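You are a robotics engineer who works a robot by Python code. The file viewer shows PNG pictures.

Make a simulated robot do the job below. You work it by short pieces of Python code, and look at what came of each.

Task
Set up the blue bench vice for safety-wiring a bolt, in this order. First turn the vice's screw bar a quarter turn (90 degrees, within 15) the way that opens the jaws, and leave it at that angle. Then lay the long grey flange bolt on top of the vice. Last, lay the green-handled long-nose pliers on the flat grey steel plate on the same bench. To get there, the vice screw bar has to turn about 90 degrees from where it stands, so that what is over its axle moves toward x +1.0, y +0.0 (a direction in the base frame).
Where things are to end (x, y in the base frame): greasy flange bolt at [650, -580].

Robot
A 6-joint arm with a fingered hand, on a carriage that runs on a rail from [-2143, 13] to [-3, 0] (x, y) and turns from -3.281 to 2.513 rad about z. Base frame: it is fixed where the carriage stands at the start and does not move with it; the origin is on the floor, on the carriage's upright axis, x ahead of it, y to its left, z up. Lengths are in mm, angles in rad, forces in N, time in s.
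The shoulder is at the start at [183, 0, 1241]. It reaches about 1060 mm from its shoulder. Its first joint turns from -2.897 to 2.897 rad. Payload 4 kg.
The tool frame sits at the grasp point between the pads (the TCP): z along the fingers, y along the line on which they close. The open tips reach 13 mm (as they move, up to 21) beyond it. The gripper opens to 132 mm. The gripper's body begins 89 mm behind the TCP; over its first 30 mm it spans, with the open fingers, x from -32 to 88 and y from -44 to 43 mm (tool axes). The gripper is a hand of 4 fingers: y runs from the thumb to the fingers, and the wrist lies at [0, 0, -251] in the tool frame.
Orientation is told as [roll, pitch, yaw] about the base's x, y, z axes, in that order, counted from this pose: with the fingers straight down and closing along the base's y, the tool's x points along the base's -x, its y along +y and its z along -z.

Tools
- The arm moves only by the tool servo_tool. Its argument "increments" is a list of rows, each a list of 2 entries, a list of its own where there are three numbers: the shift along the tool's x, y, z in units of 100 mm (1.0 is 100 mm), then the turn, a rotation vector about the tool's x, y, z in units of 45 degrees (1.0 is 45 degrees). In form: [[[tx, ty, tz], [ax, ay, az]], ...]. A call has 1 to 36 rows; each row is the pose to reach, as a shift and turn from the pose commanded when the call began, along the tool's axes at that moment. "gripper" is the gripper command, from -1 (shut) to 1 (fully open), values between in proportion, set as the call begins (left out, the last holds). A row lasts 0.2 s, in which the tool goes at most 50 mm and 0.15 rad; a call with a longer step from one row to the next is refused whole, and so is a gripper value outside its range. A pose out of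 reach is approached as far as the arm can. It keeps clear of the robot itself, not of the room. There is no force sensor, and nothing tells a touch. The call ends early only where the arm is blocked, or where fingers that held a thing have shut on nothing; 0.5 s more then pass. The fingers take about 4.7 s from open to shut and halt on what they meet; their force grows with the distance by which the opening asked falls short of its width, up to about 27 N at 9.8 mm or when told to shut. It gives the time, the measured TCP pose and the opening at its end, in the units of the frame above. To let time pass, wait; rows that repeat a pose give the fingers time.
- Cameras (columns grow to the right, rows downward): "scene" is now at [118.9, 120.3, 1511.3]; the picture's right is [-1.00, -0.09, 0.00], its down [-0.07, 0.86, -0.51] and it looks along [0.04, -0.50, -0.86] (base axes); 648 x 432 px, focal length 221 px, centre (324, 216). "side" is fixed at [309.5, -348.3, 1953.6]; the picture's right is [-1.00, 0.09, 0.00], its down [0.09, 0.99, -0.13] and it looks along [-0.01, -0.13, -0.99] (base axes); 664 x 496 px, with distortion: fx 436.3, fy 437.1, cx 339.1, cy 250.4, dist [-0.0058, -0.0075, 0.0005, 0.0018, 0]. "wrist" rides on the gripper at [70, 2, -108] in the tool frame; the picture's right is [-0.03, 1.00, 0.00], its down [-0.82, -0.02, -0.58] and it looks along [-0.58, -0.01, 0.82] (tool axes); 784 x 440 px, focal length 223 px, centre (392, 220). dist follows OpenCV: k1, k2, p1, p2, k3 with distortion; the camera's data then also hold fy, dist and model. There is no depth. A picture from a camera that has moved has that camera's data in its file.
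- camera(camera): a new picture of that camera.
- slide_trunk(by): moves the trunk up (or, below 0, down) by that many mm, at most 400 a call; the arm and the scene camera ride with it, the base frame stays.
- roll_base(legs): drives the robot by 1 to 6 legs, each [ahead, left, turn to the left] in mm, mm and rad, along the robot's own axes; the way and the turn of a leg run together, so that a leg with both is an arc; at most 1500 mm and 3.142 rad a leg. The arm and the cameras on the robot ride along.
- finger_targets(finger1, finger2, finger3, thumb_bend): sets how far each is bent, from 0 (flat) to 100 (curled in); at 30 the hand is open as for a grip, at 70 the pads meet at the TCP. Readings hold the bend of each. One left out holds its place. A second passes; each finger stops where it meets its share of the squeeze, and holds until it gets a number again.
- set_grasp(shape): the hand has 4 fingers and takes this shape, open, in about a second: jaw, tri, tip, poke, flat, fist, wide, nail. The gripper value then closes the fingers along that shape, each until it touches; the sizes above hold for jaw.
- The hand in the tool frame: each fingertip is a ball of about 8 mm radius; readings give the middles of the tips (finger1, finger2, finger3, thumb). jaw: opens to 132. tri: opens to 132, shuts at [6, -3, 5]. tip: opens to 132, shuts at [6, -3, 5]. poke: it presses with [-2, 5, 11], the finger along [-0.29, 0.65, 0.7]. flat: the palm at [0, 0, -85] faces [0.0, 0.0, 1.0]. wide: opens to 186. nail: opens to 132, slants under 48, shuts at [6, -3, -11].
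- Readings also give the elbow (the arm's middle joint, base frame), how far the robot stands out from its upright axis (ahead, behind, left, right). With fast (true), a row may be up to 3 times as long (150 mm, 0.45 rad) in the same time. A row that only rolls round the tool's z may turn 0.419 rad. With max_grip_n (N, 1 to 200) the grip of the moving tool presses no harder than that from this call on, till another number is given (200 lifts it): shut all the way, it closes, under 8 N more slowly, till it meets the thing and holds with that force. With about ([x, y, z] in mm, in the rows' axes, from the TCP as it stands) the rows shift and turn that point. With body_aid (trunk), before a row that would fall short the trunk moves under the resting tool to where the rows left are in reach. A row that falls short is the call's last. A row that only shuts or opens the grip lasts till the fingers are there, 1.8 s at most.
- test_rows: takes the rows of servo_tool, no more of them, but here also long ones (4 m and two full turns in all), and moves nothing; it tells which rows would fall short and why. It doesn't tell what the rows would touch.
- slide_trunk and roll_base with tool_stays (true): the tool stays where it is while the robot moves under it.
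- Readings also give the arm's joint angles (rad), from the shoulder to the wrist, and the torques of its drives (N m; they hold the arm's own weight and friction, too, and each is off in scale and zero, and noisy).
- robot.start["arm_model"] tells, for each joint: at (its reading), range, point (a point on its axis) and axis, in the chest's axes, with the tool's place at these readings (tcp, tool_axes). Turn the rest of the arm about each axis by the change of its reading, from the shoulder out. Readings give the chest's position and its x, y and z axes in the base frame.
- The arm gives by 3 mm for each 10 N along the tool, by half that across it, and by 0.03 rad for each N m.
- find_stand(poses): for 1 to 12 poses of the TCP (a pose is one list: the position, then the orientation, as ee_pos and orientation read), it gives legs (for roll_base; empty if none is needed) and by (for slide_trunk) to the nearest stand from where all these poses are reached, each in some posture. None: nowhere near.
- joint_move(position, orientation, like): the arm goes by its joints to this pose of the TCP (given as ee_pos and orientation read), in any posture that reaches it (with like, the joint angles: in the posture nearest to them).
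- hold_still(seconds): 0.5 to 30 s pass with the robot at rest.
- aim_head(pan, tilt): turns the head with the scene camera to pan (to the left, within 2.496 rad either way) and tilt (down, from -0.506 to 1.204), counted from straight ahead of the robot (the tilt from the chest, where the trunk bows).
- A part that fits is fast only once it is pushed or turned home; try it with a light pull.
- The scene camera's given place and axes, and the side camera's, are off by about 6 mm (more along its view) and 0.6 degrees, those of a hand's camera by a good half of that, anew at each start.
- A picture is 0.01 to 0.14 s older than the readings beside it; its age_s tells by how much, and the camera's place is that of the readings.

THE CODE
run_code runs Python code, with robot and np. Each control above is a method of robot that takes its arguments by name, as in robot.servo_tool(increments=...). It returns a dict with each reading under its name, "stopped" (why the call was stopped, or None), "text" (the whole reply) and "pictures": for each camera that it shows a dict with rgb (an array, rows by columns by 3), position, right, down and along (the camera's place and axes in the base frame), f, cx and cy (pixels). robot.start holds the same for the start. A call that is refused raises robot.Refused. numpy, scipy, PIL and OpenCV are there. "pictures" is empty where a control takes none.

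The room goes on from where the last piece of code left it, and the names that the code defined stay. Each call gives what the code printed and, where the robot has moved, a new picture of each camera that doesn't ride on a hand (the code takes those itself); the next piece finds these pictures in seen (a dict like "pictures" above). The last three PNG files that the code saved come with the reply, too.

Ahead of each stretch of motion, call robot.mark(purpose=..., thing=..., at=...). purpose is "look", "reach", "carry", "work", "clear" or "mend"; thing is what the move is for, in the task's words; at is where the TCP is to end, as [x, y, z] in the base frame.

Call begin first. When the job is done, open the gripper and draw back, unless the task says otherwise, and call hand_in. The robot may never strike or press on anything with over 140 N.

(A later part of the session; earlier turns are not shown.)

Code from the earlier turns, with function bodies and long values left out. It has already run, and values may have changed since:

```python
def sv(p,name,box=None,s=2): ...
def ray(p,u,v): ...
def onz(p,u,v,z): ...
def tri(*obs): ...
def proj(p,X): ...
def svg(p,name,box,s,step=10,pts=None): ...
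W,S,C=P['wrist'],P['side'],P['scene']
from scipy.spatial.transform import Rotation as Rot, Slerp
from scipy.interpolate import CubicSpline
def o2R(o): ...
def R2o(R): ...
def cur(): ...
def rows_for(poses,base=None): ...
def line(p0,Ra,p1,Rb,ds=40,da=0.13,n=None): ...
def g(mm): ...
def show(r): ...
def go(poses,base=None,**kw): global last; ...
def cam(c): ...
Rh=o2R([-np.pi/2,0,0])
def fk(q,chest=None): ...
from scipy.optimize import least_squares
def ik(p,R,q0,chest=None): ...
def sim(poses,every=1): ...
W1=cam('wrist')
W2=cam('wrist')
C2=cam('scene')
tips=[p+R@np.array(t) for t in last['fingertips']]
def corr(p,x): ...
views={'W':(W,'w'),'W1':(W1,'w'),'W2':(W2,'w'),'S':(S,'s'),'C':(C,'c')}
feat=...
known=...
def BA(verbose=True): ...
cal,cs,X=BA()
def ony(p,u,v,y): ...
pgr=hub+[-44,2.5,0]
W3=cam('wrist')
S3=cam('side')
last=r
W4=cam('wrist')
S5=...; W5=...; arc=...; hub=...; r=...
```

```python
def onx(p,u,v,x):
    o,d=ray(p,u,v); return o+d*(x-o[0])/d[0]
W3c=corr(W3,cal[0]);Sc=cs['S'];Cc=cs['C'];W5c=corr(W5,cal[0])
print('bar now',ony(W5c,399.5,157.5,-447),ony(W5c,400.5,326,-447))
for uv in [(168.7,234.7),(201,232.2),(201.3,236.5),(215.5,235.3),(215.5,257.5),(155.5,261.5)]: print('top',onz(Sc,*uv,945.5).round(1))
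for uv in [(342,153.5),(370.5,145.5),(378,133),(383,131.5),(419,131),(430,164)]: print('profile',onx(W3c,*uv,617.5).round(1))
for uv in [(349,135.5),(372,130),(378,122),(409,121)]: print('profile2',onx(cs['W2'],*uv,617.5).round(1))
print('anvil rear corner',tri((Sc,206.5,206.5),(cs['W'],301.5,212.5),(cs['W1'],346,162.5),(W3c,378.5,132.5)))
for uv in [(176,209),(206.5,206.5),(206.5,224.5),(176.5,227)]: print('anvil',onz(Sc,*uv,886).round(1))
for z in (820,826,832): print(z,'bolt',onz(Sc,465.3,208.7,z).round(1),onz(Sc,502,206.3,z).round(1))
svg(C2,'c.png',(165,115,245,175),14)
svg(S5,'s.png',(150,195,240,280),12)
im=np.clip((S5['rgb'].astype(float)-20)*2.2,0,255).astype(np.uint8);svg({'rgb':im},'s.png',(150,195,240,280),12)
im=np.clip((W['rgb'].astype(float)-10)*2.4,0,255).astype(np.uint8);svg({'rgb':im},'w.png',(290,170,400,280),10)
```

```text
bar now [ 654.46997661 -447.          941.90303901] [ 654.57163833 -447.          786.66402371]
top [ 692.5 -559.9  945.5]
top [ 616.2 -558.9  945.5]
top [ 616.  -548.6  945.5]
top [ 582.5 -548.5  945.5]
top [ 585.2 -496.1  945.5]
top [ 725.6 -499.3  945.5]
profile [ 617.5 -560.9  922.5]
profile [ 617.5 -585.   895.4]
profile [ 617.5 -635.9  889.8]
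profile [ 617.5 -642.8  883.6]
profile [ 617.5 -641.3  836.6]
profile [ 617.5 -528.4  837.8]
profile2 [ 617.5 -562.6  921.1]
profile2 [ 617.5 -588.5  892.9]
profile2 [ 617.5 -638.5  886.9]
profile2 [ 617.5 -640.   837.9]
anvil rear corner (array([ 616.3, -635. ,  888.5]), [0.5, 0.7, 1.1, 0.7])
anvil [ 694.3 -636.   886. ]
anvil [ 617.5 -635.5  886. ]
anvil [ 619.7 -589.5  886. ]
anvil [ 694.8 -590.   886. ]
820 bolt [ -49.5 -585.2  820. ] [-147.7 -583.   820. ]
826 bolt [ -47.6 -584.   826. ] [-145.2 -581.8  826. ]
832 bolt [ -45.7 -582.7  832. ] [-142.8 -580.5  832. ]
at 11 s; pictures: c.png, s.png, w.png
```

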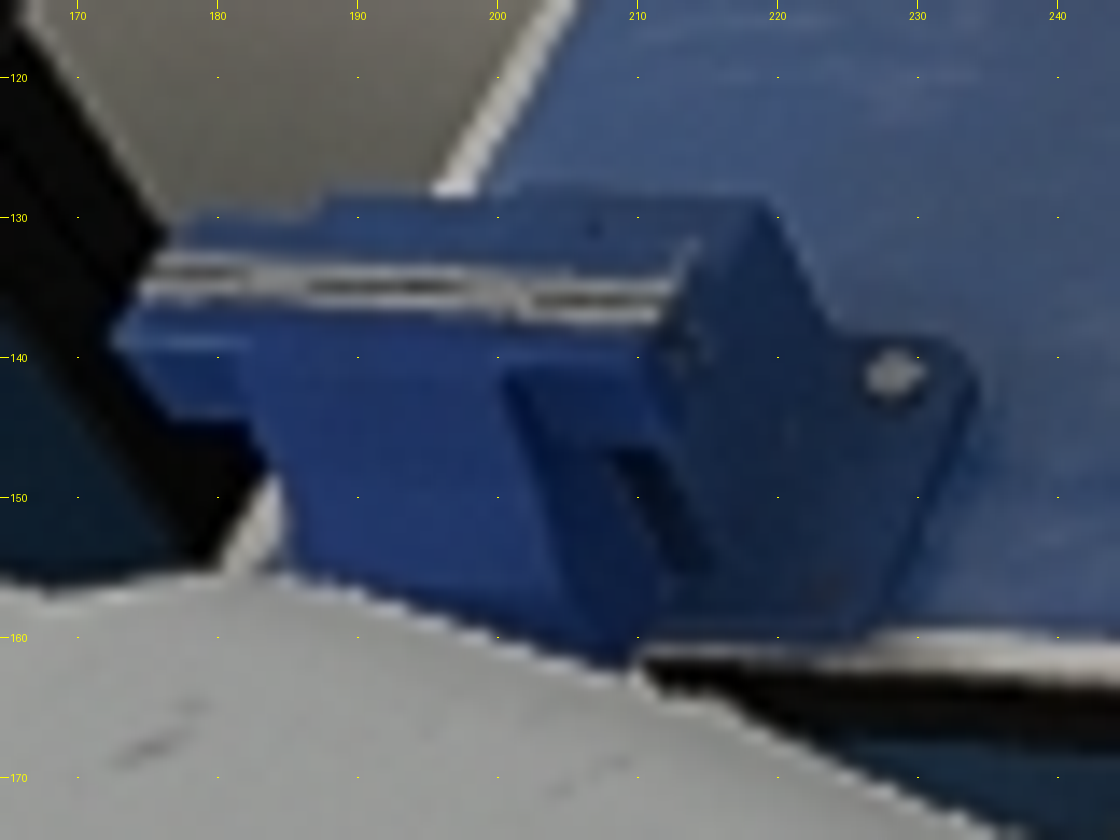

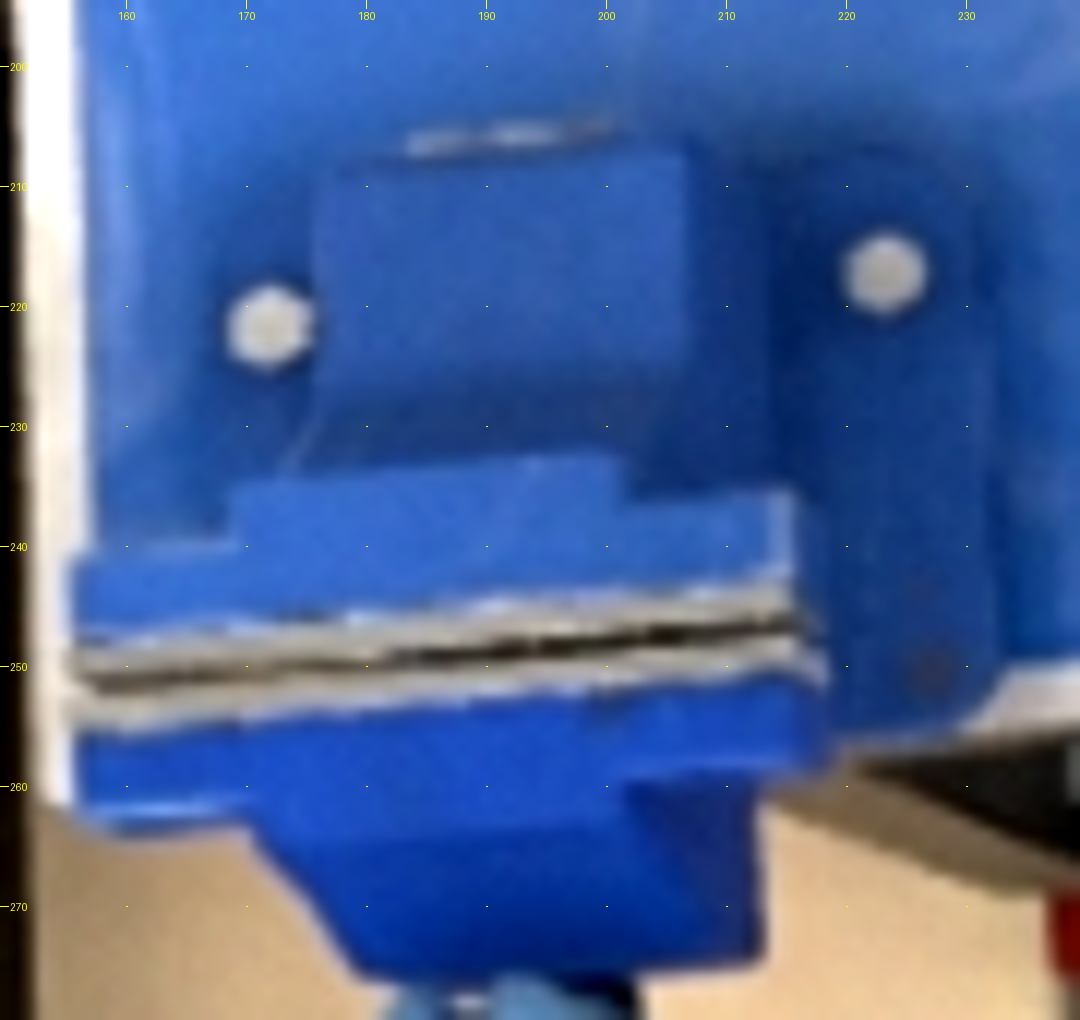

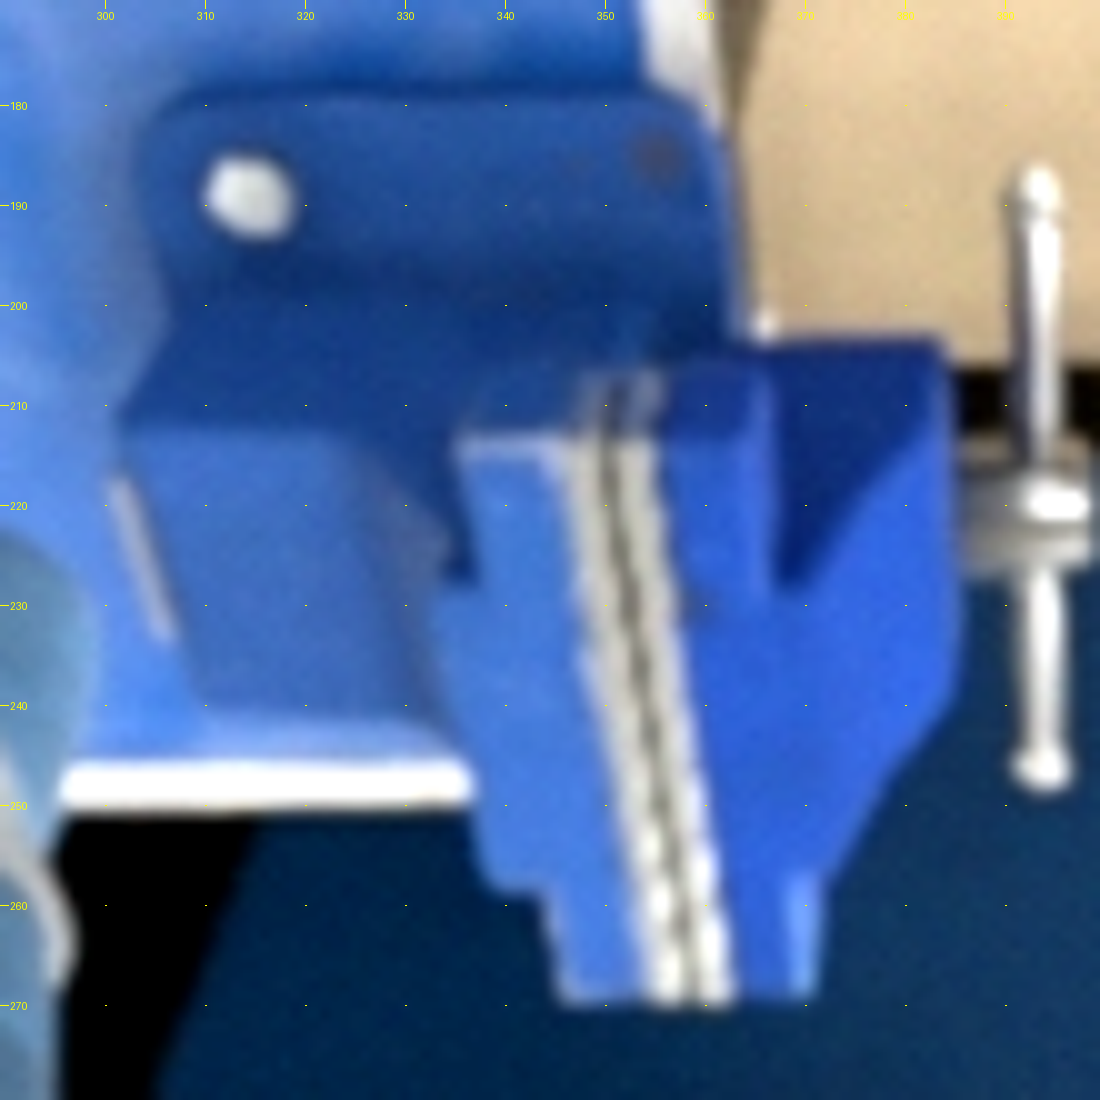

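```python
def spline(pts,Ra,Rb,n,ease=True,rt=(0,1)):
    pts=np.array(pts,float);d=np.r_[0,np.cumsum(np.linalg.norm(np.diff(pts,axis=0),axis=1))];d/=d[-1]
    c=CubicSpline(d,pts,bc_type='natural');sl=Slerp([0,1],Rot.from_matrix([Ra,Rb]))
    w=np.ones(n)
    if ease and n>4: w[0]=w[-1]=.5
    T=np.cumsum(w)/w.sum()
    return [(c(t),sl(float(np.clip((t-rt[0])/(rt[1]-rt[0]),0,1))).as_matrix()) for t in T]
def steps(poses,base):
    a=base;m=[0,0]
    for b in poses:
        m=[max(m[0],np.linalg.norm(b[0]-a[0])),max(m[1],Rot.from_matrix(a[1].T@b[1]).magnitude())];a=b
    return m
pe,Re=arc[-1]
A=pe+[0,50,5]
Rpi=o2R([0,0,np.pi])
trav=spline([A,[500,-395,1015],[300,-450,1030],[130,-540,980]],Re,Rpi,19)
print(steps(trav,(A,Re)))
sim([(A,Re)]+trav+line([130,-540,980],Rpi,[-85,-585,870],Rpi))
print(robot.test_rows(increments=rows_for([(A,Re)]+trav,(pe,Re)))['text'])
```

```text
[np.float64(33.78161913633773), 0.11635528346628915]
[ 656. -396.  915.] [ 0.3   1.37  0.    1.69 -1.87  1.55 -1.65] 0.0 elbow [ 587. -124. 1286.] wrist [ 656. -145.  915.]
[ 643. -395.  925.] [ 0.31  1.32  0.    1.79 -1.91  1.52 -1.64] 0.0 elbow [ 583. -128. 1308.] wrist [ 634. -144.  934.]
[ 616. -393.  946.] [ 0.34  1.22  0.    1.97 -2.01  1.48 -1.63] 0.0 elbow [ 570. -137. 1350.] wrist [ 592. -144.  973.]
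[ 589. -392.  966.] [ 0.38  1.12  0.    2.13 -2.12  1.45 -1.63] 0.0 elbow [ 553. -148. 1389.] wrist [ 551. -148. 1011.]
[ 562. -391.  984.] [ 0.44  1.03  0.    2.28 -2.25  1.41 -1.65] 0.0 elbow [ 529. -162. 1426.] wrist [ 511. -154. 1048.]
[ 533. -392. 1000.] [ 0.51  0.93  0.    2.4  -2.38  1.37 -1.7 ] 0.0 elbow [ 499. -179. 1461.] wrist [ 472. -163. 1084.]
[ 504. -395. 1013.] [ 0.61  0.84  0.    2.5  -2.54  1.31 -1.76] 0.0 elbow [ 463. -197. 1493.] wrist [ 434. -176. 1117.]
[ 473. -399. 1024.] [ 0.73  0.75  0.    2.58 -2.7   1.23 -1.84] 0.0 elbow [ 419. -213. 1523.] wrist [ 397. -193. 1146.]
[ 442. -405. 1031.] [ 0.88  0.66  0.    2.62 -2.87  1.11 -1.93] 0.0 elbow [ 370. -224. 1549.] wrist [ 361. -213. 1172.]
[ 410. -413. 1035.] [ 1.03  0.59  0.    2.64 -3.05  0.97 -2.  ] 0.0 elbow [ 321. -228. 1572.] wrist [ 326. -237. 1194.]
[ 378. -422. 1036.] [ 1.17  0.52  0.    2.62 -3.22  0.8  -2.05] 0.0 elbow [ 278. -226. 1588.] wrist [ 294. -263. 1212.]
[ 346. -432. 1035.] [ 1.3   0.48  0.    2.58 -3.42  0.62 -2.06] 0.0 elbow [ 245. -222. 1598.] wrist [ 264. -291. 1227.]
[ 314. -444. 1032.] [ 1.4   0.46  0.    2.51 -3.66  0.46 -1.99] 0.0 elbow [ 220. -221. 1602.] wrist [ 237. -322. 1238.]
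[ 284. -457. 1027.] [ 1.48  0.47  0.    2.43 -3.99  0.33 -1.8 ] 0.0 elbow [ 202. -225. 1601.] wrist [ 214. -354. 1245.]
[ 254. -471. 1021.] [ 1.54  0.49  0.    2.34 -4.52  0.24 -1.39] 0.0 elbow [ 189. -234. 1595.] wrist [ 193. -387. 1250.]
[ 226. -486. 1013.] [ 1.59  0.53  0.    2.24 -5.2   0.23 -0.83] 0.0 elbow [ 178. -247. 1586.] wrist [ 175. -421. 1251.]
[ 198. -501. 1004.] [ 1.62  0.58  0.    2.14 -5.71  0.3  -0.42] 0.0 elbow [ 169. -264. 1574.] wrist [ 160. -456. 1249.]
[ 171. -516.  995.] [ 1.64  0.63  0.    2.03 -6.01  0.39 -0.22] 0.0 elbow [ 162. -281. 1559.] wrist [ 147. -490. 1244.]
[ 143. -532.  985.] [ 1.66  0.69  0.    1.92 -6.21  0.5  -0.12] 0.0 elbow [ 155. -300. 1541.] wrist [ 135. -523. 1236.]
[ 130. -540.  980.] [ 1.67  0.73  0.    1.86 -6.28  0.55 -0.1 ] 0.0 elbow [ 152. -310. 1530.] wrist [ 130. -540. 1231.]
[  99. -546.  964.] [ 1.72  0.77  0.    1.83 -6.28  0.54 -0.15] 0.0 elbow [ 134. -320. 1516.] wrist [  99. -546. 1216.]
[  69. -553.  949.] [ 1.77  0.82  0.    1.78 -6.28  0.54 -0.2 ] 0.0 elbow [ 115. -329. 1501.] wrist [  69. -553. 1200.]
[  38. -559.  933.] [ 1.82  0.87  0.    1.73 -6.28  0.55 -0.25] 0.0 elbow [  95. -337. 1485.] wrist [  38. -559. 1184.]
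[   7. -566.  917.] [ 1.87  0.92  0.    1.67 -6.28  0.55 -0.3 ] 0.0 elbow [  76. -344. 1467.] wrist [   7. -566. 1168.]
[ -24. -572.  901.] [ 1.92  0.97  0.    1.6  -6.28  0.57 -0.35] 0.0 elbow [  56. -350. 1448.] wrist [ -24. -572. 1153.]
[ -54. -579.  886.] [ 1.96  1.02  0.    1.53 -6.28  0.59 -0.39] 0.0 elbow [  38. -354. 1427.] wrist [ -54. -579. 1137.]
[ -85. -585.  870.] [ 2.    1.08  0.    1.44 -6.28  0.62 -0.43] 0.0 elbow [  19. -357. 1404.] wrist [ -85. -585. 1121.]
would fall short: row 8, 9, 10, 11, 12, 13, 14, 15, 16, 17, 18, 19, 20 (row 8: joint 3 at its end (1 is at the shoulder); short by 6.0 mm and 0.017 rad; another posture of the arm reaches the last pose; with body_aid the robot looks for a place from which the rows are in reach)
fingertips at the last pose, as now bent (base frame): [[148.0, -551.0, 976.0], [112.0, -551.0, 976.0], [112.0, -534.0, 976.0], [148.0, -534.0, 976.0]]
at 11 s; pictures: scene, side
```

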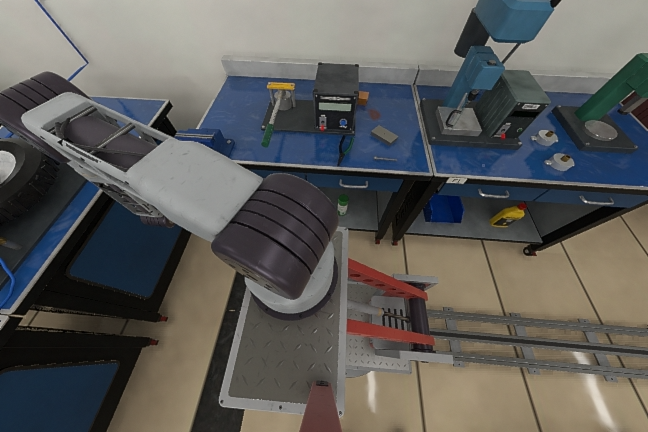

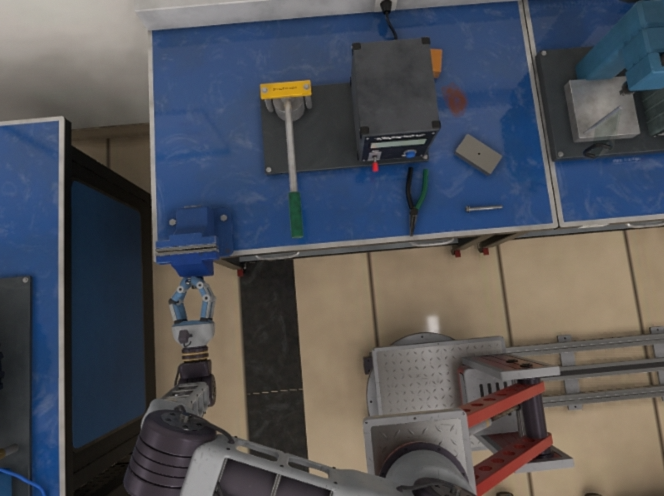

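```python
def jpath(pa,Ra,qa,pb,Rb,qb,n,lift=0):
    qa,_=ik(pa,Ra,qa);qb,_=ik(np.array(pb,float),Rb,qb)
    w=np.ones(n);w[0]=w[-1]=.5;T=np.cumsum(w)/w.sum();out=[]
    for t in T:
        p,R,_=fk(qa+(qb-qa)*t);out.append((p+[0,0,lift*np.sin(np.pi*t)],Rot.from_matrix(R).as_matrix()))
    out[-1]=(np.array(pb,float),Rb);return out
Cp=np.array([110,-545,970.])
trav=jpath(A,Re,last['joint angles'],Cp,Rpi,[1.67,.73,0,1.86,0,.55,-.1],19,lift=75)
print(steps(trav,(A,Re)))
sim([(A,Re)]+trav)
print(robot.test_rows(increments=rows_for([(A,Re)]+trav,(pe,Re)))['text'])
```

```text
[np.float64(60.44164703129438), 0.26823285037657585]
[ 656. -396.  915.] [ 0.3   1.37  0.    1.69 -1.87  1.55 -1.65] 0.0 elbow [ 587. -124. 1286.] wrist [ 656. -145.  915.]
[ 632. -415.  922.] [ 0.34  1.34  0.    1.7  -1.82  1.52 -1.61] 0.0 elbow [ 580. -139. 1300.] wrist [ 654. -164.  930.]
[ 582. -445.  936.] [ 0.41  1.27  0.    1.74 -1.71  1.46 -1.54] 0.0 elbow [ 564. -168. 1326.] wrist [ 646. -204.  959.]
[ 531. -468.  949.] [ 0.49  1.21  0.    1.76 -1.6   1.41 -1.46] 0.0 elbow [ 544. -194. 1352.] wrist [ 635. -242.  988.]
[ 482. -483.  959.] [ 0.57  1.15  0.    1.78 -1.5   1.35 -1.39] 0.0 elbow [ 522. -218. 1376.] wrist [ 620. -280. 1016.]
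[ 436. -491.  968.] [ 0.65  1.1   0.    1.8  -1.39  1.3  -1.32] 0.0 elbow [ 498. -239. 1398.] wrist [ 601. -317. 1043.]
[ 394. -494.  975.] [ 0.73  1.05  0.    1.81 -1.28  1.26 -1.25] 0.0 elbow [ 472. -257. 1418.] wrist [ 579. -352. 1068.]
[ 356. -493.  979.] [ 0.8   1.    0.    1.82 -1.17  1.21 -1.17] 0.0 elbow [ 445. -272. 1436.] wrist [ 554. -386. 1092.]
[ 324. -489.  982.] [ 0.88  0.96  0.    1.82 -1.06  1.17 -1.1 ] 0.0 elbow [ 417. -285. 1451.] wrist [ 525. -417. 1114.]
[ 296. -484.  982.] [ 0.96  0.92  0.    1.83 -0.95  1.13 -1.02] 0.0 elbow [ 390. -296. 1465.] wrist [ 494. -445. 1133.]
[ 273. -480.  982.] [ 1.04  0.89  0.    1.83 -0.84  1.08 -0.93] 0.0 elbow [ 362. -305. 1476.] wrist [ 459. -471. 1150.]
[ 254. -478.  980.] [ 1.12  0.86  0.    1.82 -0.73  1.04 -0.85] 0.0 elbow [ 335. -312. 1486.] wrist [ 423. -493. 1165.]
[ 238. -477.  977.] [ 1.2   0.84  0.    1.82 -0.63  0.99 -0.75] 0.0 elbow [ 308. -318. 1493.] wrist [ 384. -512. 1178.]
[ 223. -480.  974.] [ 1.27  0.82  0.    1.82 -0.53  0.93 -0.66] 0.0 elbow [ 281. -322. 1500.] wrist [ 344. -528. 1189.]
[ 208. -487.  971.] [ 1.35  0.8   0.    1.82 -0.43  0.87 -0.56] 0.0 elbow [ 255. -325. 1505.] wrist [ 303. -539. 1198.]
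[ 192. -496.  968.] [ 1.43  0.79  0.    1.82 -0.34  0.81 -0.46] 0.0 elbow [ 229. -326. 1510.] wrist [ 260. -547. 1205.]
[ 174. -508.  967.] [ 1.51  0.78  0.    1.83 -0.24  0.74 -0.36] 0.0 elbow [ 203. -326. 1513.] wrist [ 217. -552. 1211.]
[ 152. -523.  967.] [ 1.59  0.77  0.    1.83 -0.15  0.66 -0.27] 0.0 elbow [ 178. -323. 1517.] wrist [ 174. -552. 1215.]
[ 125. -538.  968.] [ 1.66  0.76  0.    1.83 -0.05  0.59 -0.18] 0.0 elbow [ 153. -319. 1520.] wrist [ 131. -548. 1219.]
[ 110. -545.  970.] [ 1.7   0.76  0.    1.84  0.    0.55 -0.13] 0.0 elbow [ 140. -317. 1521.] wrist [ 110. -545. 1221.]
would fall short: row 15, 16, 17, 18, 19, 20 (row 15: joint 5 at its end (1 is at the shoulder); short by 10.0 mm and 3.386 rad; another posture of the arm reaches the last pose; with body_aid the robot looks for a place from which the rows are in reach)
fingertips at the last pose, as now bent (base frame): [[128.0, -556.0, 966.0], [92.0, -556.0, 966.0], [92.0, -539.0, 966.0], [128.0, -539.0, 966.0]]
at 11 s; pictures: scene, side
```

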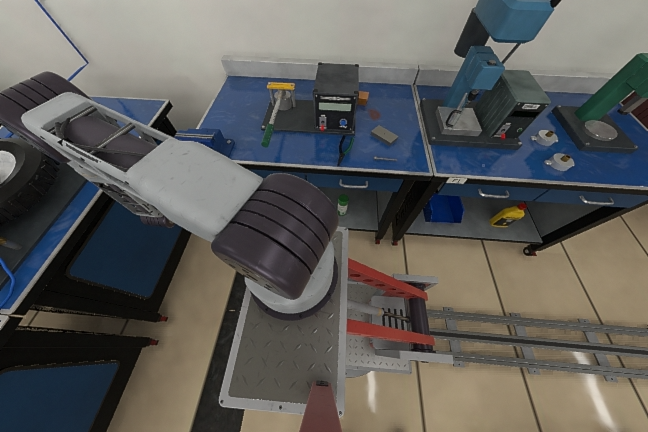

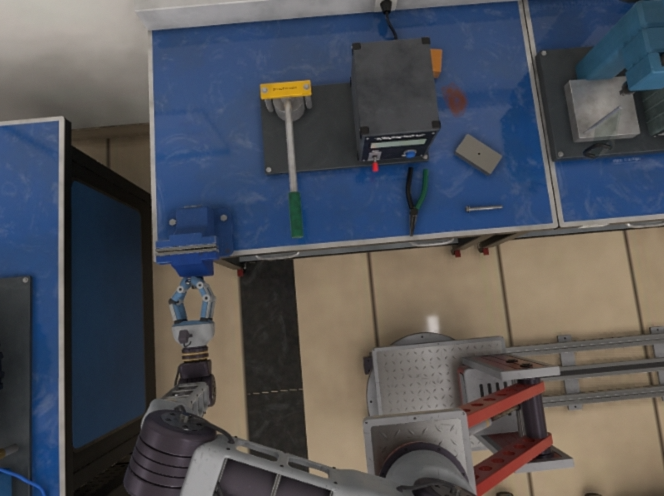

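```python
def Rtr(t):
    s=np.clip(t/0.8,0,1)
    return Rot.from_euler('x',-np.pi/2*(1-s)).as_matrix()@o2R([0,0,np.pi/2-1.5*np.pi*t])
print(Rot.from_matrix(Rtr(0).T@Re).magnitude())
A=pe+[0,42,4]
n=36
pos=spline([A,[540,-400,985],[380,-440,1020],[240,-495,1005],Cp],Re,Re,n,ease=False)
trav=[(pos[i][0],Rtr((i+1)/n)) for i in range(n)]
print(steps(trav,(A,Re)))
sim([(A,Re)]+trav,2)
print(robot.test_rows(increments=rows_for([(A,Re)]+trav[:17],(pe,Re)))['text'])
```

```text
3.14018491736755e-16
[np.float64(16.942106371166354), 0.14179301907667838]
[ 656. -404.  914.] [ 0.31  1.37  0.    1.68 -1.88  1.54 -1.66] 0.0 elbow [ 585. -130. 1285.] wrist [ 656. -153.  914.]
[ 628. -401.  933.] [ 0.33  1.25  0.    1.85 -1.89  1.45 -1.35] 0.0 elbow [ 575. -134. 1335.] wrist [ 628. -151.  961.]
[ 600. -399.  952.] [ 0.35  1.14  0.    1.99 -1.92  1.35 -1.06] 0.0 elbow [ 559. -139. 1382.] wrist [ 600. -154. 1006.]
[ 572. -398.  969.] [ 0.39  1.03  0.    2.12 -1.96  1.25 -0.78] 0.0 elbow [ 537. -146. 1426.] wrist [ 572. -161. 1050.]
[ 543. -400.  984.] [ 0.45  0.92  0.    2.23 -2.02  1.14 -0.52] 0.0 elbow [ 508. -155. 1466.] wrist [ 543. -172. 1090.]
[ 512. -404.  996.] [ 0.52  0.81  0.    2.32 -2.09  1.02 -0.27] 0.0 elbow [ 474. -167. 1502.] wrist [ 512. -189. 1127.]
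[ 481. -410. 1006.] [ 0.62  0.72  0.    2.38 -2.16  0.89 -0.04] 0.0 elbow [ 435. -178. 1533.] wrist [ 481. -210. 1159.]
[ 449. -418. 1013.] [ 0.73  0.64  0.    2.42 -2.23  0.75  0.17] 0.0 elbow [ 394. -188. 1558.] wrist [ 449. -236. 1187.]
[ 417. -428. 1018.] [ 0.85  0.57  0.    2.43 -2.29  0.6   0.35] 0.0 elbow [ 355. -196. 1576.] wrist [ 417. -266. 1210.]
[ 385. -438. 1020.] [ 0.98  0.52  0.    2.42 -2.3   0.43  0.51] 0.0 elbow [ 320. -202. 1589.] wrist [ 385. -299. 1229.]
[ 353. -450. 1020.] [ 1.1   0.49  0.    2.38 -2.22  0.27  0.57] 0.0 elbow [ 290. -210. 1594.] wrist [ 353. -334. 1243.]
[ 322. -462. 1018.] [ 1.21  0.49  0.    2.32 -1.7   0.13  0.2 ] 0.0 elbow [ 265. -221. 1595.] wrist [ 322. -371. 1252.]
[ 291. -474. 1014.] [ 1.31  0.51  0.    2.24 -0.45  0.15 -0.87] 0.0 elbow [ 245. -235. 1590.] wrist [ 291. -409. 1257.]
[ 261. -487. 1009.] [ 1.4   0.55  0.    2.14 -0.09  0.3  -1.05] 0.0 elbow [ 227. -253. 1580.] wrist [ 261. -448. 1258.]
[ 231. -499. 1003.] [ 1.47  0.61  0.    2.03 -0.01  0.46 -0.94] 0.0 elbow [ 209. -274. 1565.] wrist [ 231. -488. 1254.]
[ 200. -511.  996.] [ 1.54  0.65  0.    1.97  0.    0.52 -0.75] 0.0 elbow [ 193. -289. 1553.] wrist [ 200. -511. 1247.]
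[ 170. -522.  987.] [ 1.59  0.68  0.    1.93  0.    0.53 -0.55] 0.0 elbow [ 175. -298. 1543.] wrist [ 170. -522. 1239.]
[ 140. -534.  979.] [ 1.65  0.72  0.    1.89  0.    0.54 -0.34] 0.0 elbow [ 158. -308. 1533.] wrist [ 140. -534. 1230.]
[ 110. -545.  970.] [ 1.7   0.76  0.    1.84  0.    0.55 -0.13] 0.0 elbow [ 140. -317. 1521.] wrist [ 110. -545. 1221.]
every row is in reach
fingertips at the last pose, as now bent (base frame): [[392.0, -422.0, 1005.0], [420.0, -439.0, 1018.0], [410.0, -450.0, 1027.0], [381.0, -433.0, 1013.0]]
at 11 s; pictures: scene, side
```

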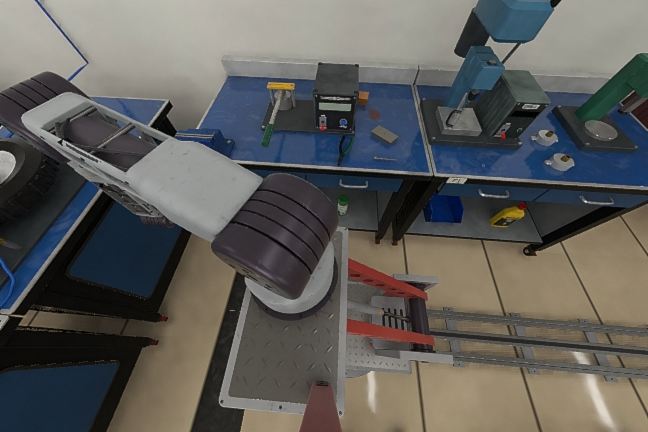

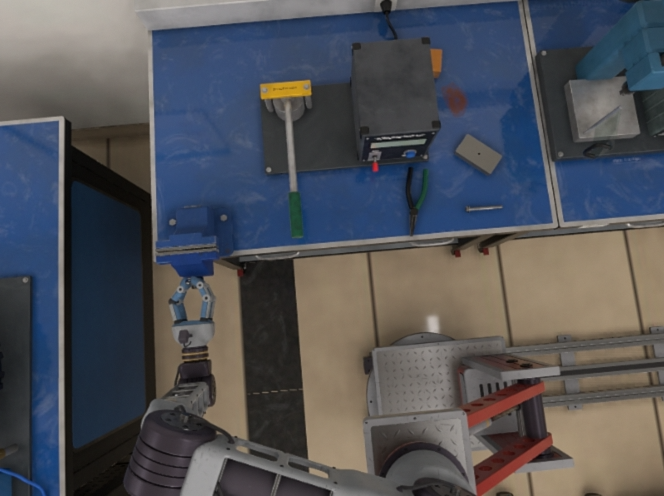

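```python
def Rtr(i):
    s=min(i/18,1); yw=0.116*min(i,18)+max(i-18,0)*(1.5*np.pi-18*.116)/18
    return Rot.from_euler('x',-np.pi/2*(1-s)).as_matrix()@o2R([0,0,np.pi/2-yw])
pos=spline([A,[550,-400,970],[390,-440,1010],[240,-495,1000],Cp],Re,Re,n,ease=False)
trav=[(pos[i][0],Rtr(i+1)) for i in range(n)]
print(steps(trav,(A,Re)))
sim([(A,Re)]+trav,3)
robot.mark(purpose='clear',thing='vice screw bar',at=A.round().tolist())
r=robot.servo_tool(increments=[[[0,0,0],[0,0,0]]]+rows_for([(pe+[0,18,0],Re),(A,Re)],(pe,Re)),gripper=g(44));last=r;show(r)
W6=cam('wrist');sv(W6,'w.png')
robot.mark(purpose='reach',thing='long grey flange bolt',at=[-95,-585,822])
r=go(trav[:18],base=(A,Re),gripper=1)
r=robot.set_grasp(shape='nail');last=r;show(r)
r=go(trav[18:],base=trav[17],gripper=g(22))
W7=cam('wrist');S7=cam('side');L7=dict(last);sv(W7,'w2.png')
```

```text
[np.float64(16.670129103700567), 0.14579938779914958]
[ 656. -404.  914.] [ 0.31  1.37  0.    1.68 -1.88  1.54 -1.66] 0.0 elbow [ 585. -130. 1285.] wrist [ 656. -153.  914.]
[ 613. -400.  939.] [ 0.35  1.15  0.    1.95 -1.91  1.29 -1.26] 0.0 elbow [ 561. -138. 1378.] wrist [ 613. -157. 1004.]
[ 569. -399.  961.] [ 0.44  0.93  0.    2.15 -1.98  1.02 -0.94] 0.0 elbow [ 513. -155. 1460.] wrist [ 569. -181. 1087.]
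[ 524. -403.  980.] [ 0.58  0.75  0.    2.25 -2.02  0.71 -0.71] 0.0 elbow [ 447. -174. 1525.] wrist [ 524. -225. 1158.]
[ 478. -413.  995.] [ 0.77  0.61  0.    2.27 -1.87  0.38 -0.7 ] 0.0 elbow [ 380. -192. 1565.] wrist [ 478. -287. 1213.]
[ 431. -426. 1005.] [ 0.97  0.55  0.    2.19 -0.7   0.23 -1.7 ] 0.0 elbow [ 328. -212. 1580.] wrist [ 431. -361. 1248.]
[ 384. -442. 1010.] [ 1.14  0.59  0.    2.05  0.    0.51 -2.2 ] 0.0 elbow [ 294. -244. 1571.] wrist [ 384. -442. 1262.]
[ 337. -459. 1011.] [ 1.25  0.58  0.    2.05  0.    0.51 -1.86] 0.0 elbow [ 268. -253. 1572.] wrist [ 337. -459. 1262.]
[ 291. -476. 1008.] [ 1.35  0.6   0.    2.04  0.    0.51 -1.53] 0.0 elbow [ 243. -264. 1568.] wrist [ 291. -476. 1259.]
[ 245. -493. 1001.] [ 1.44  0.62  0.    2.01  0.    0.51 -1.19] 0.0 elbow [ 218. -277. 1561.] wrist [ 245. -493. 1252.]
[ 200. -510.  992.] [ 1.54  0.66  0.    1.97  0.    0.51 -0.84] 0.0 elbow [ 192. -291. 1551.] wrist [ 200. -510. 1243.]
[ 155. -528.  981.] [ 1.62  0.7   0.    1.91  0.    0.53 -0.49] 0.0 elbow [ 166. -304. 1537.] wrist [ 155. -528. 1233.]
[ 110. -545.  970.] [ 1.7   0.76  0.    1.84  0.    0.55 -0.13] 0.0 elbow [ 140. -317. 1521.] wrist [ 110. -545. 1221.]
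  stopped None
  time 13.5
  ee_pos [655.9, -404.1, 916.5]
  orientation [-1.418, 1.565, 0.158]
  finger_gap 43.2
  bend [57.0, 57.0, 57.0, 57.0]
  fingertips [[17.7, 29.6, 5.1], [-18.4, 29.1, 5.1], [-18.5, -30.2, 4.9], [17.6, -29.2, 4.6]]
  joint angles [0.314, 1.368, 0.0, 1.684, -1.888, 1.543, -1.649]
  joint torques [0.85, -27.12, -0.14, -3.24, 0.04, 1.21, -0.05]
  elbow [586.3, -133.6, 1285.0]
  chest position [182.3, 0.7, 1240.3]
  stopped None
  time 17.8
  ee_pos [383.5, -440.0, 1011.9]
  orientation [0.001, -0.004, -0.52]
  finger_gap 131.7
  bend [30.0, 30.0, 30.0, 30.0]
  fingertips [[18.8, 74.4, 4.6], [-17.4, 73.7, 5.0], [-17.9, -74.1, 6.0], [18.1, -74.4, 4.3]]
  joint angles [1.145, 0.586, 0.0, 2.053, 0.005, 0.501, -2.203]
  joint torques [1.81, -21.04, 0.41, -6.61, -0.01, -0.11, 0.06]
  elbow [292.8, -246.9, 1575.0]
  chest position [182.4, 0.7, 1240.2]
  stopped None
  time 18.7
  ee_pos [383.3, -440.0, 1011.8]
  orientation [-0.001, -0.002, -0.52]
  finger_gap 131.7
  bend [30.0, 30.0, 30.0, 30.0]
  fingertips [[18.8, 74.4, 4.6], [-17.4, 73.7, 5.0], [-17.9, -74.1, 6.0], [18.1, -74.4, 4.3]]
  joint angles [1.145, 0.586, 0.0, 2.053, 0.002, 0.499, -2.199]
  joint torques [1.74, -21.32, 0.21, -6.19, -0.02, -0.09, 0.08]
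  elbow [292.8, -246.9, 1575.0]
  chest position [182.3, 0.7, 1240.2]
  stopped None
  time 22.7
  ee_pos [109.9, -547.6, 971.0]
  orientation [-0.005, 0.002, 3.141]
  finger_gap 21.4
  bend [69.0, 69.0, 69.0, 53.0]
  fingertips [[17.9, 19.3, -10.7], [-18.9, 19.0, -11.0], [-17.9, -19.5, -11.2], [17.9, -19.3, -9.5]]
  joint angles [1.705, 0.763, 0.0, 1.824, 0.007, 0.559, -0.138]
  joint torques [1.16, -25.01, 0.21, -6.86, 0.17, -0.02, -0.02]
  elbow [142.1, -317.2, 1519.0]
  chest position [182.3, 0.6, 1240.2]
at 23 s; pictures: scene, side, w.png, w2.png
```

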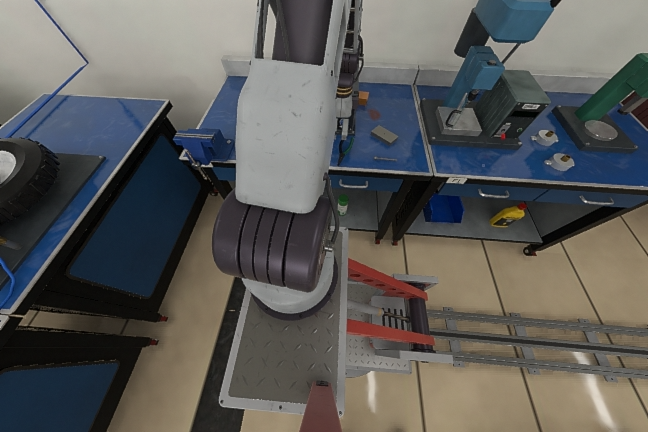

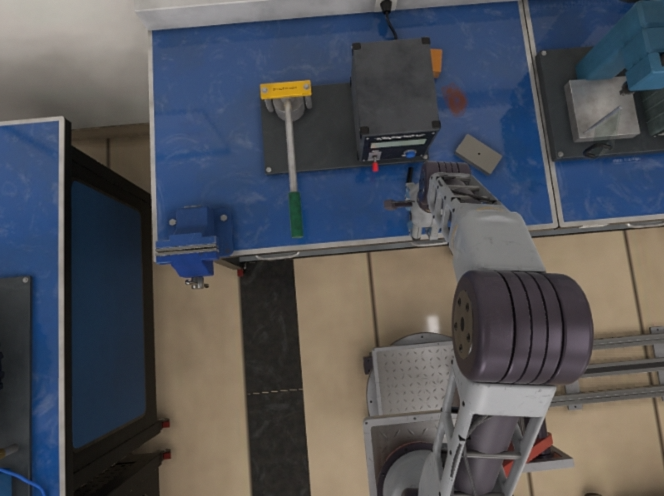

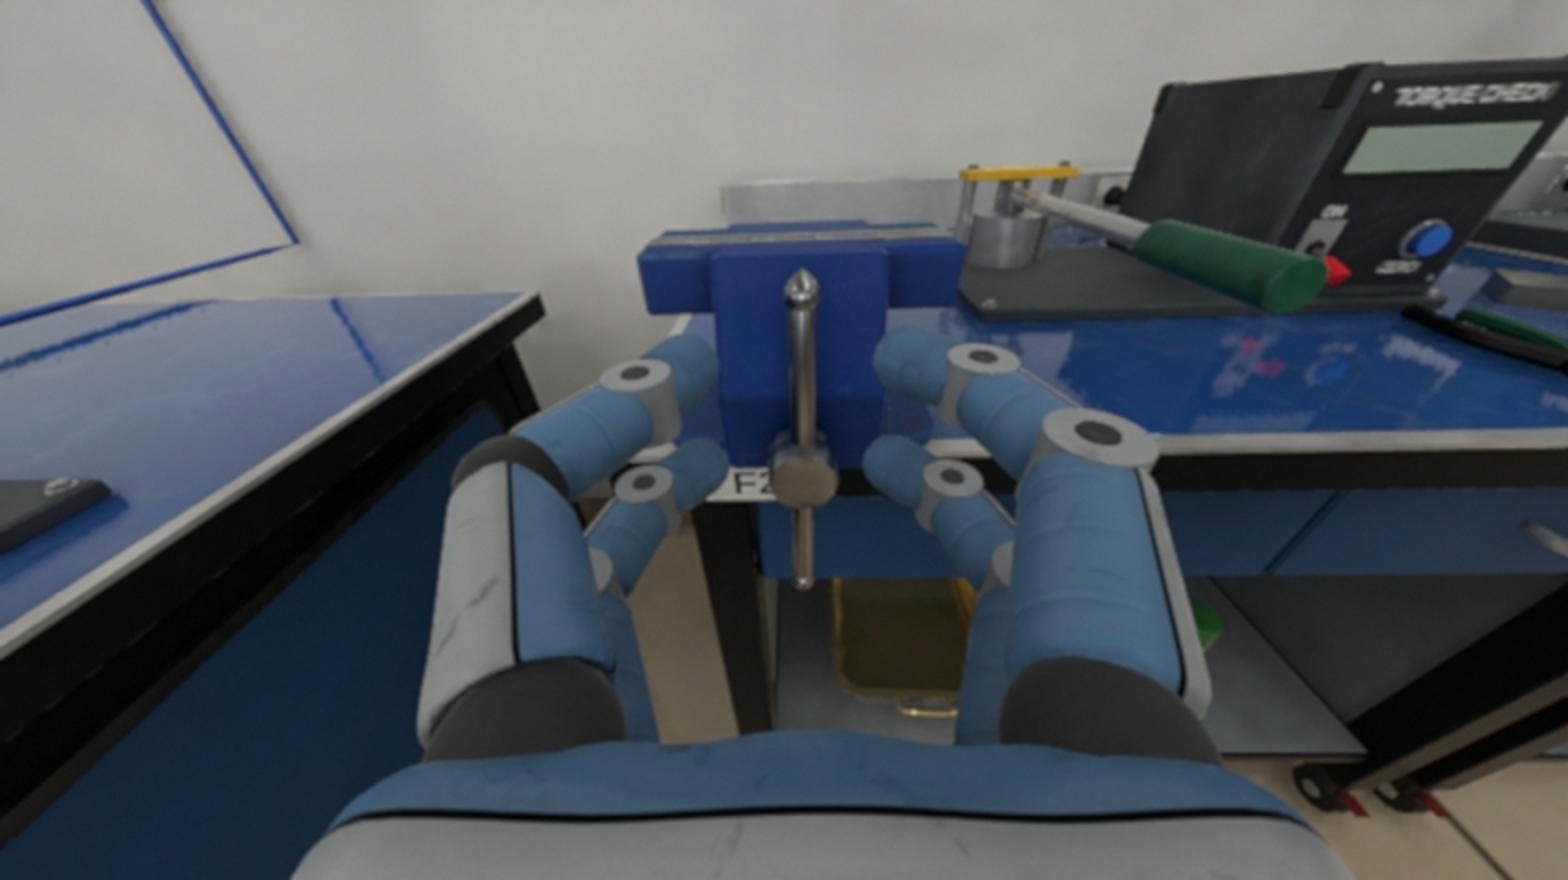

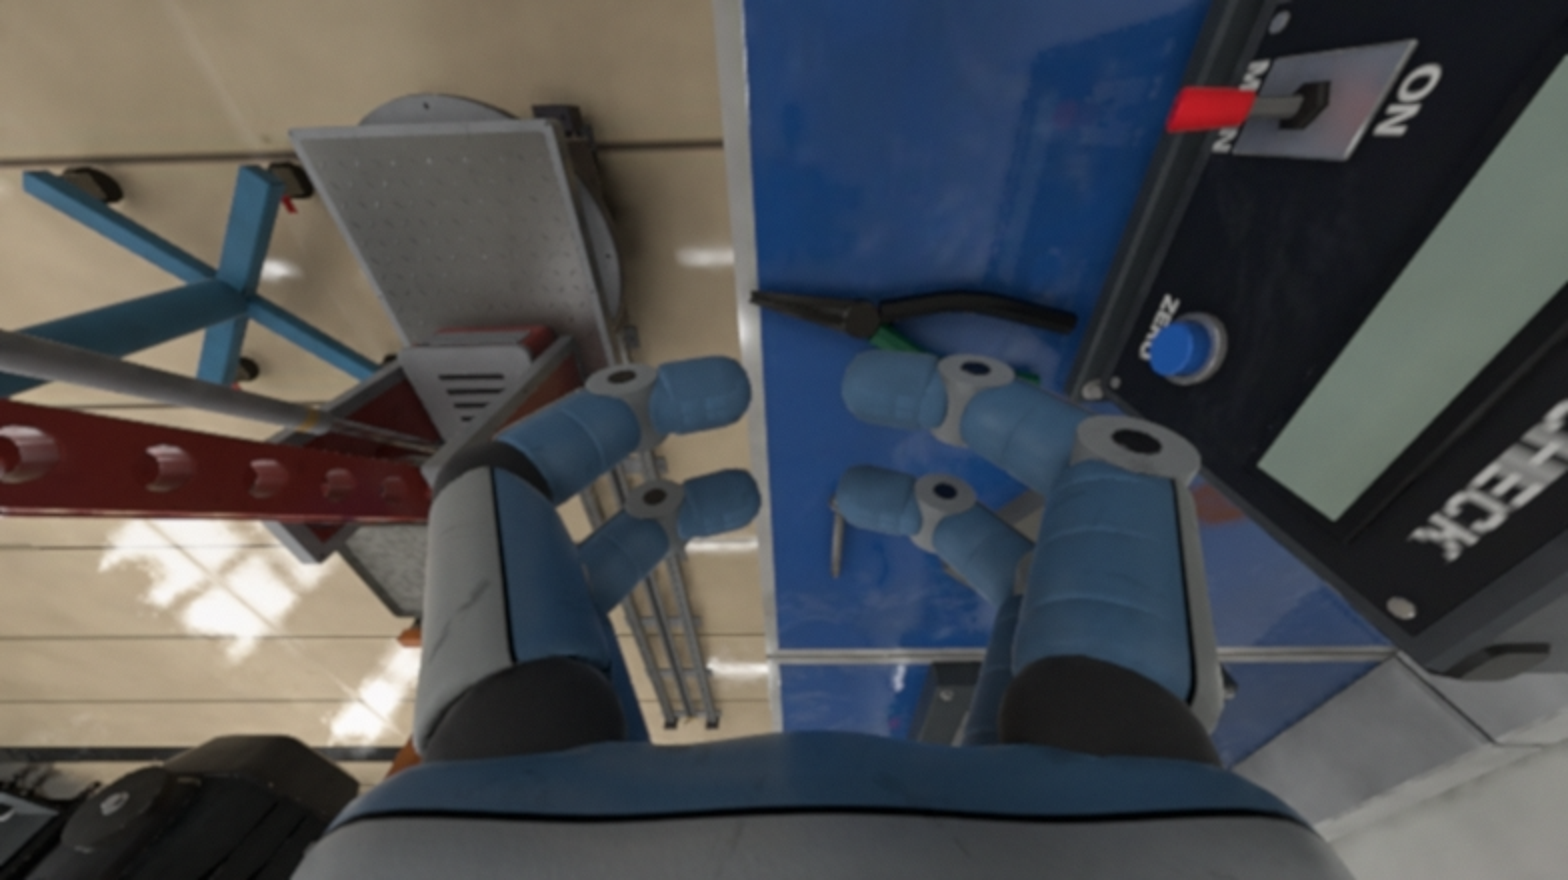

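```python
Hv=np.array([-88,-583,866.])
r=go(spline([Cp,[0,-570,930],Hv],Rpi,Rpi,7),base=(Cp,Rpi))
W8=cam('wrist');S8=cam('side');C8=cam('scene');L8=dict(last)
sv(W8,'w.png')
svg(W8,'w2.png',(330,70,470,270),6)
svg(W7,'w3.png',(360,130,580,340),5)
```

```text
stopped None
  time 24.5
  ee_pos [-86.3, -583.9, 866.2]
  orientation [-0.005, 0.006, -3.14]
  finger_gap 21.4
  bend [69.0, 69.0, 69.0, 53.0]
  fingertips [[17.9, 19.3, -10.7], [-18.9, 19.0, -11.0], [-17.9, -19.5, -11.2], [17.9, -19.3, -9.5]]
  joint angles [2.004, 1.091, 0.0, 1.433, 0.005, 0.625, -0.438]
  joint torques [0.61, -30.35, 0.67, -6.71, 0.07, -0.13, 0.12]
  elbow [15.3, -357.6, 1399.7]
  chest position [182.3, 0.7, 1240.2]
at 25 s; pictures: scene, side, w.png, w2.png, w3.png
```

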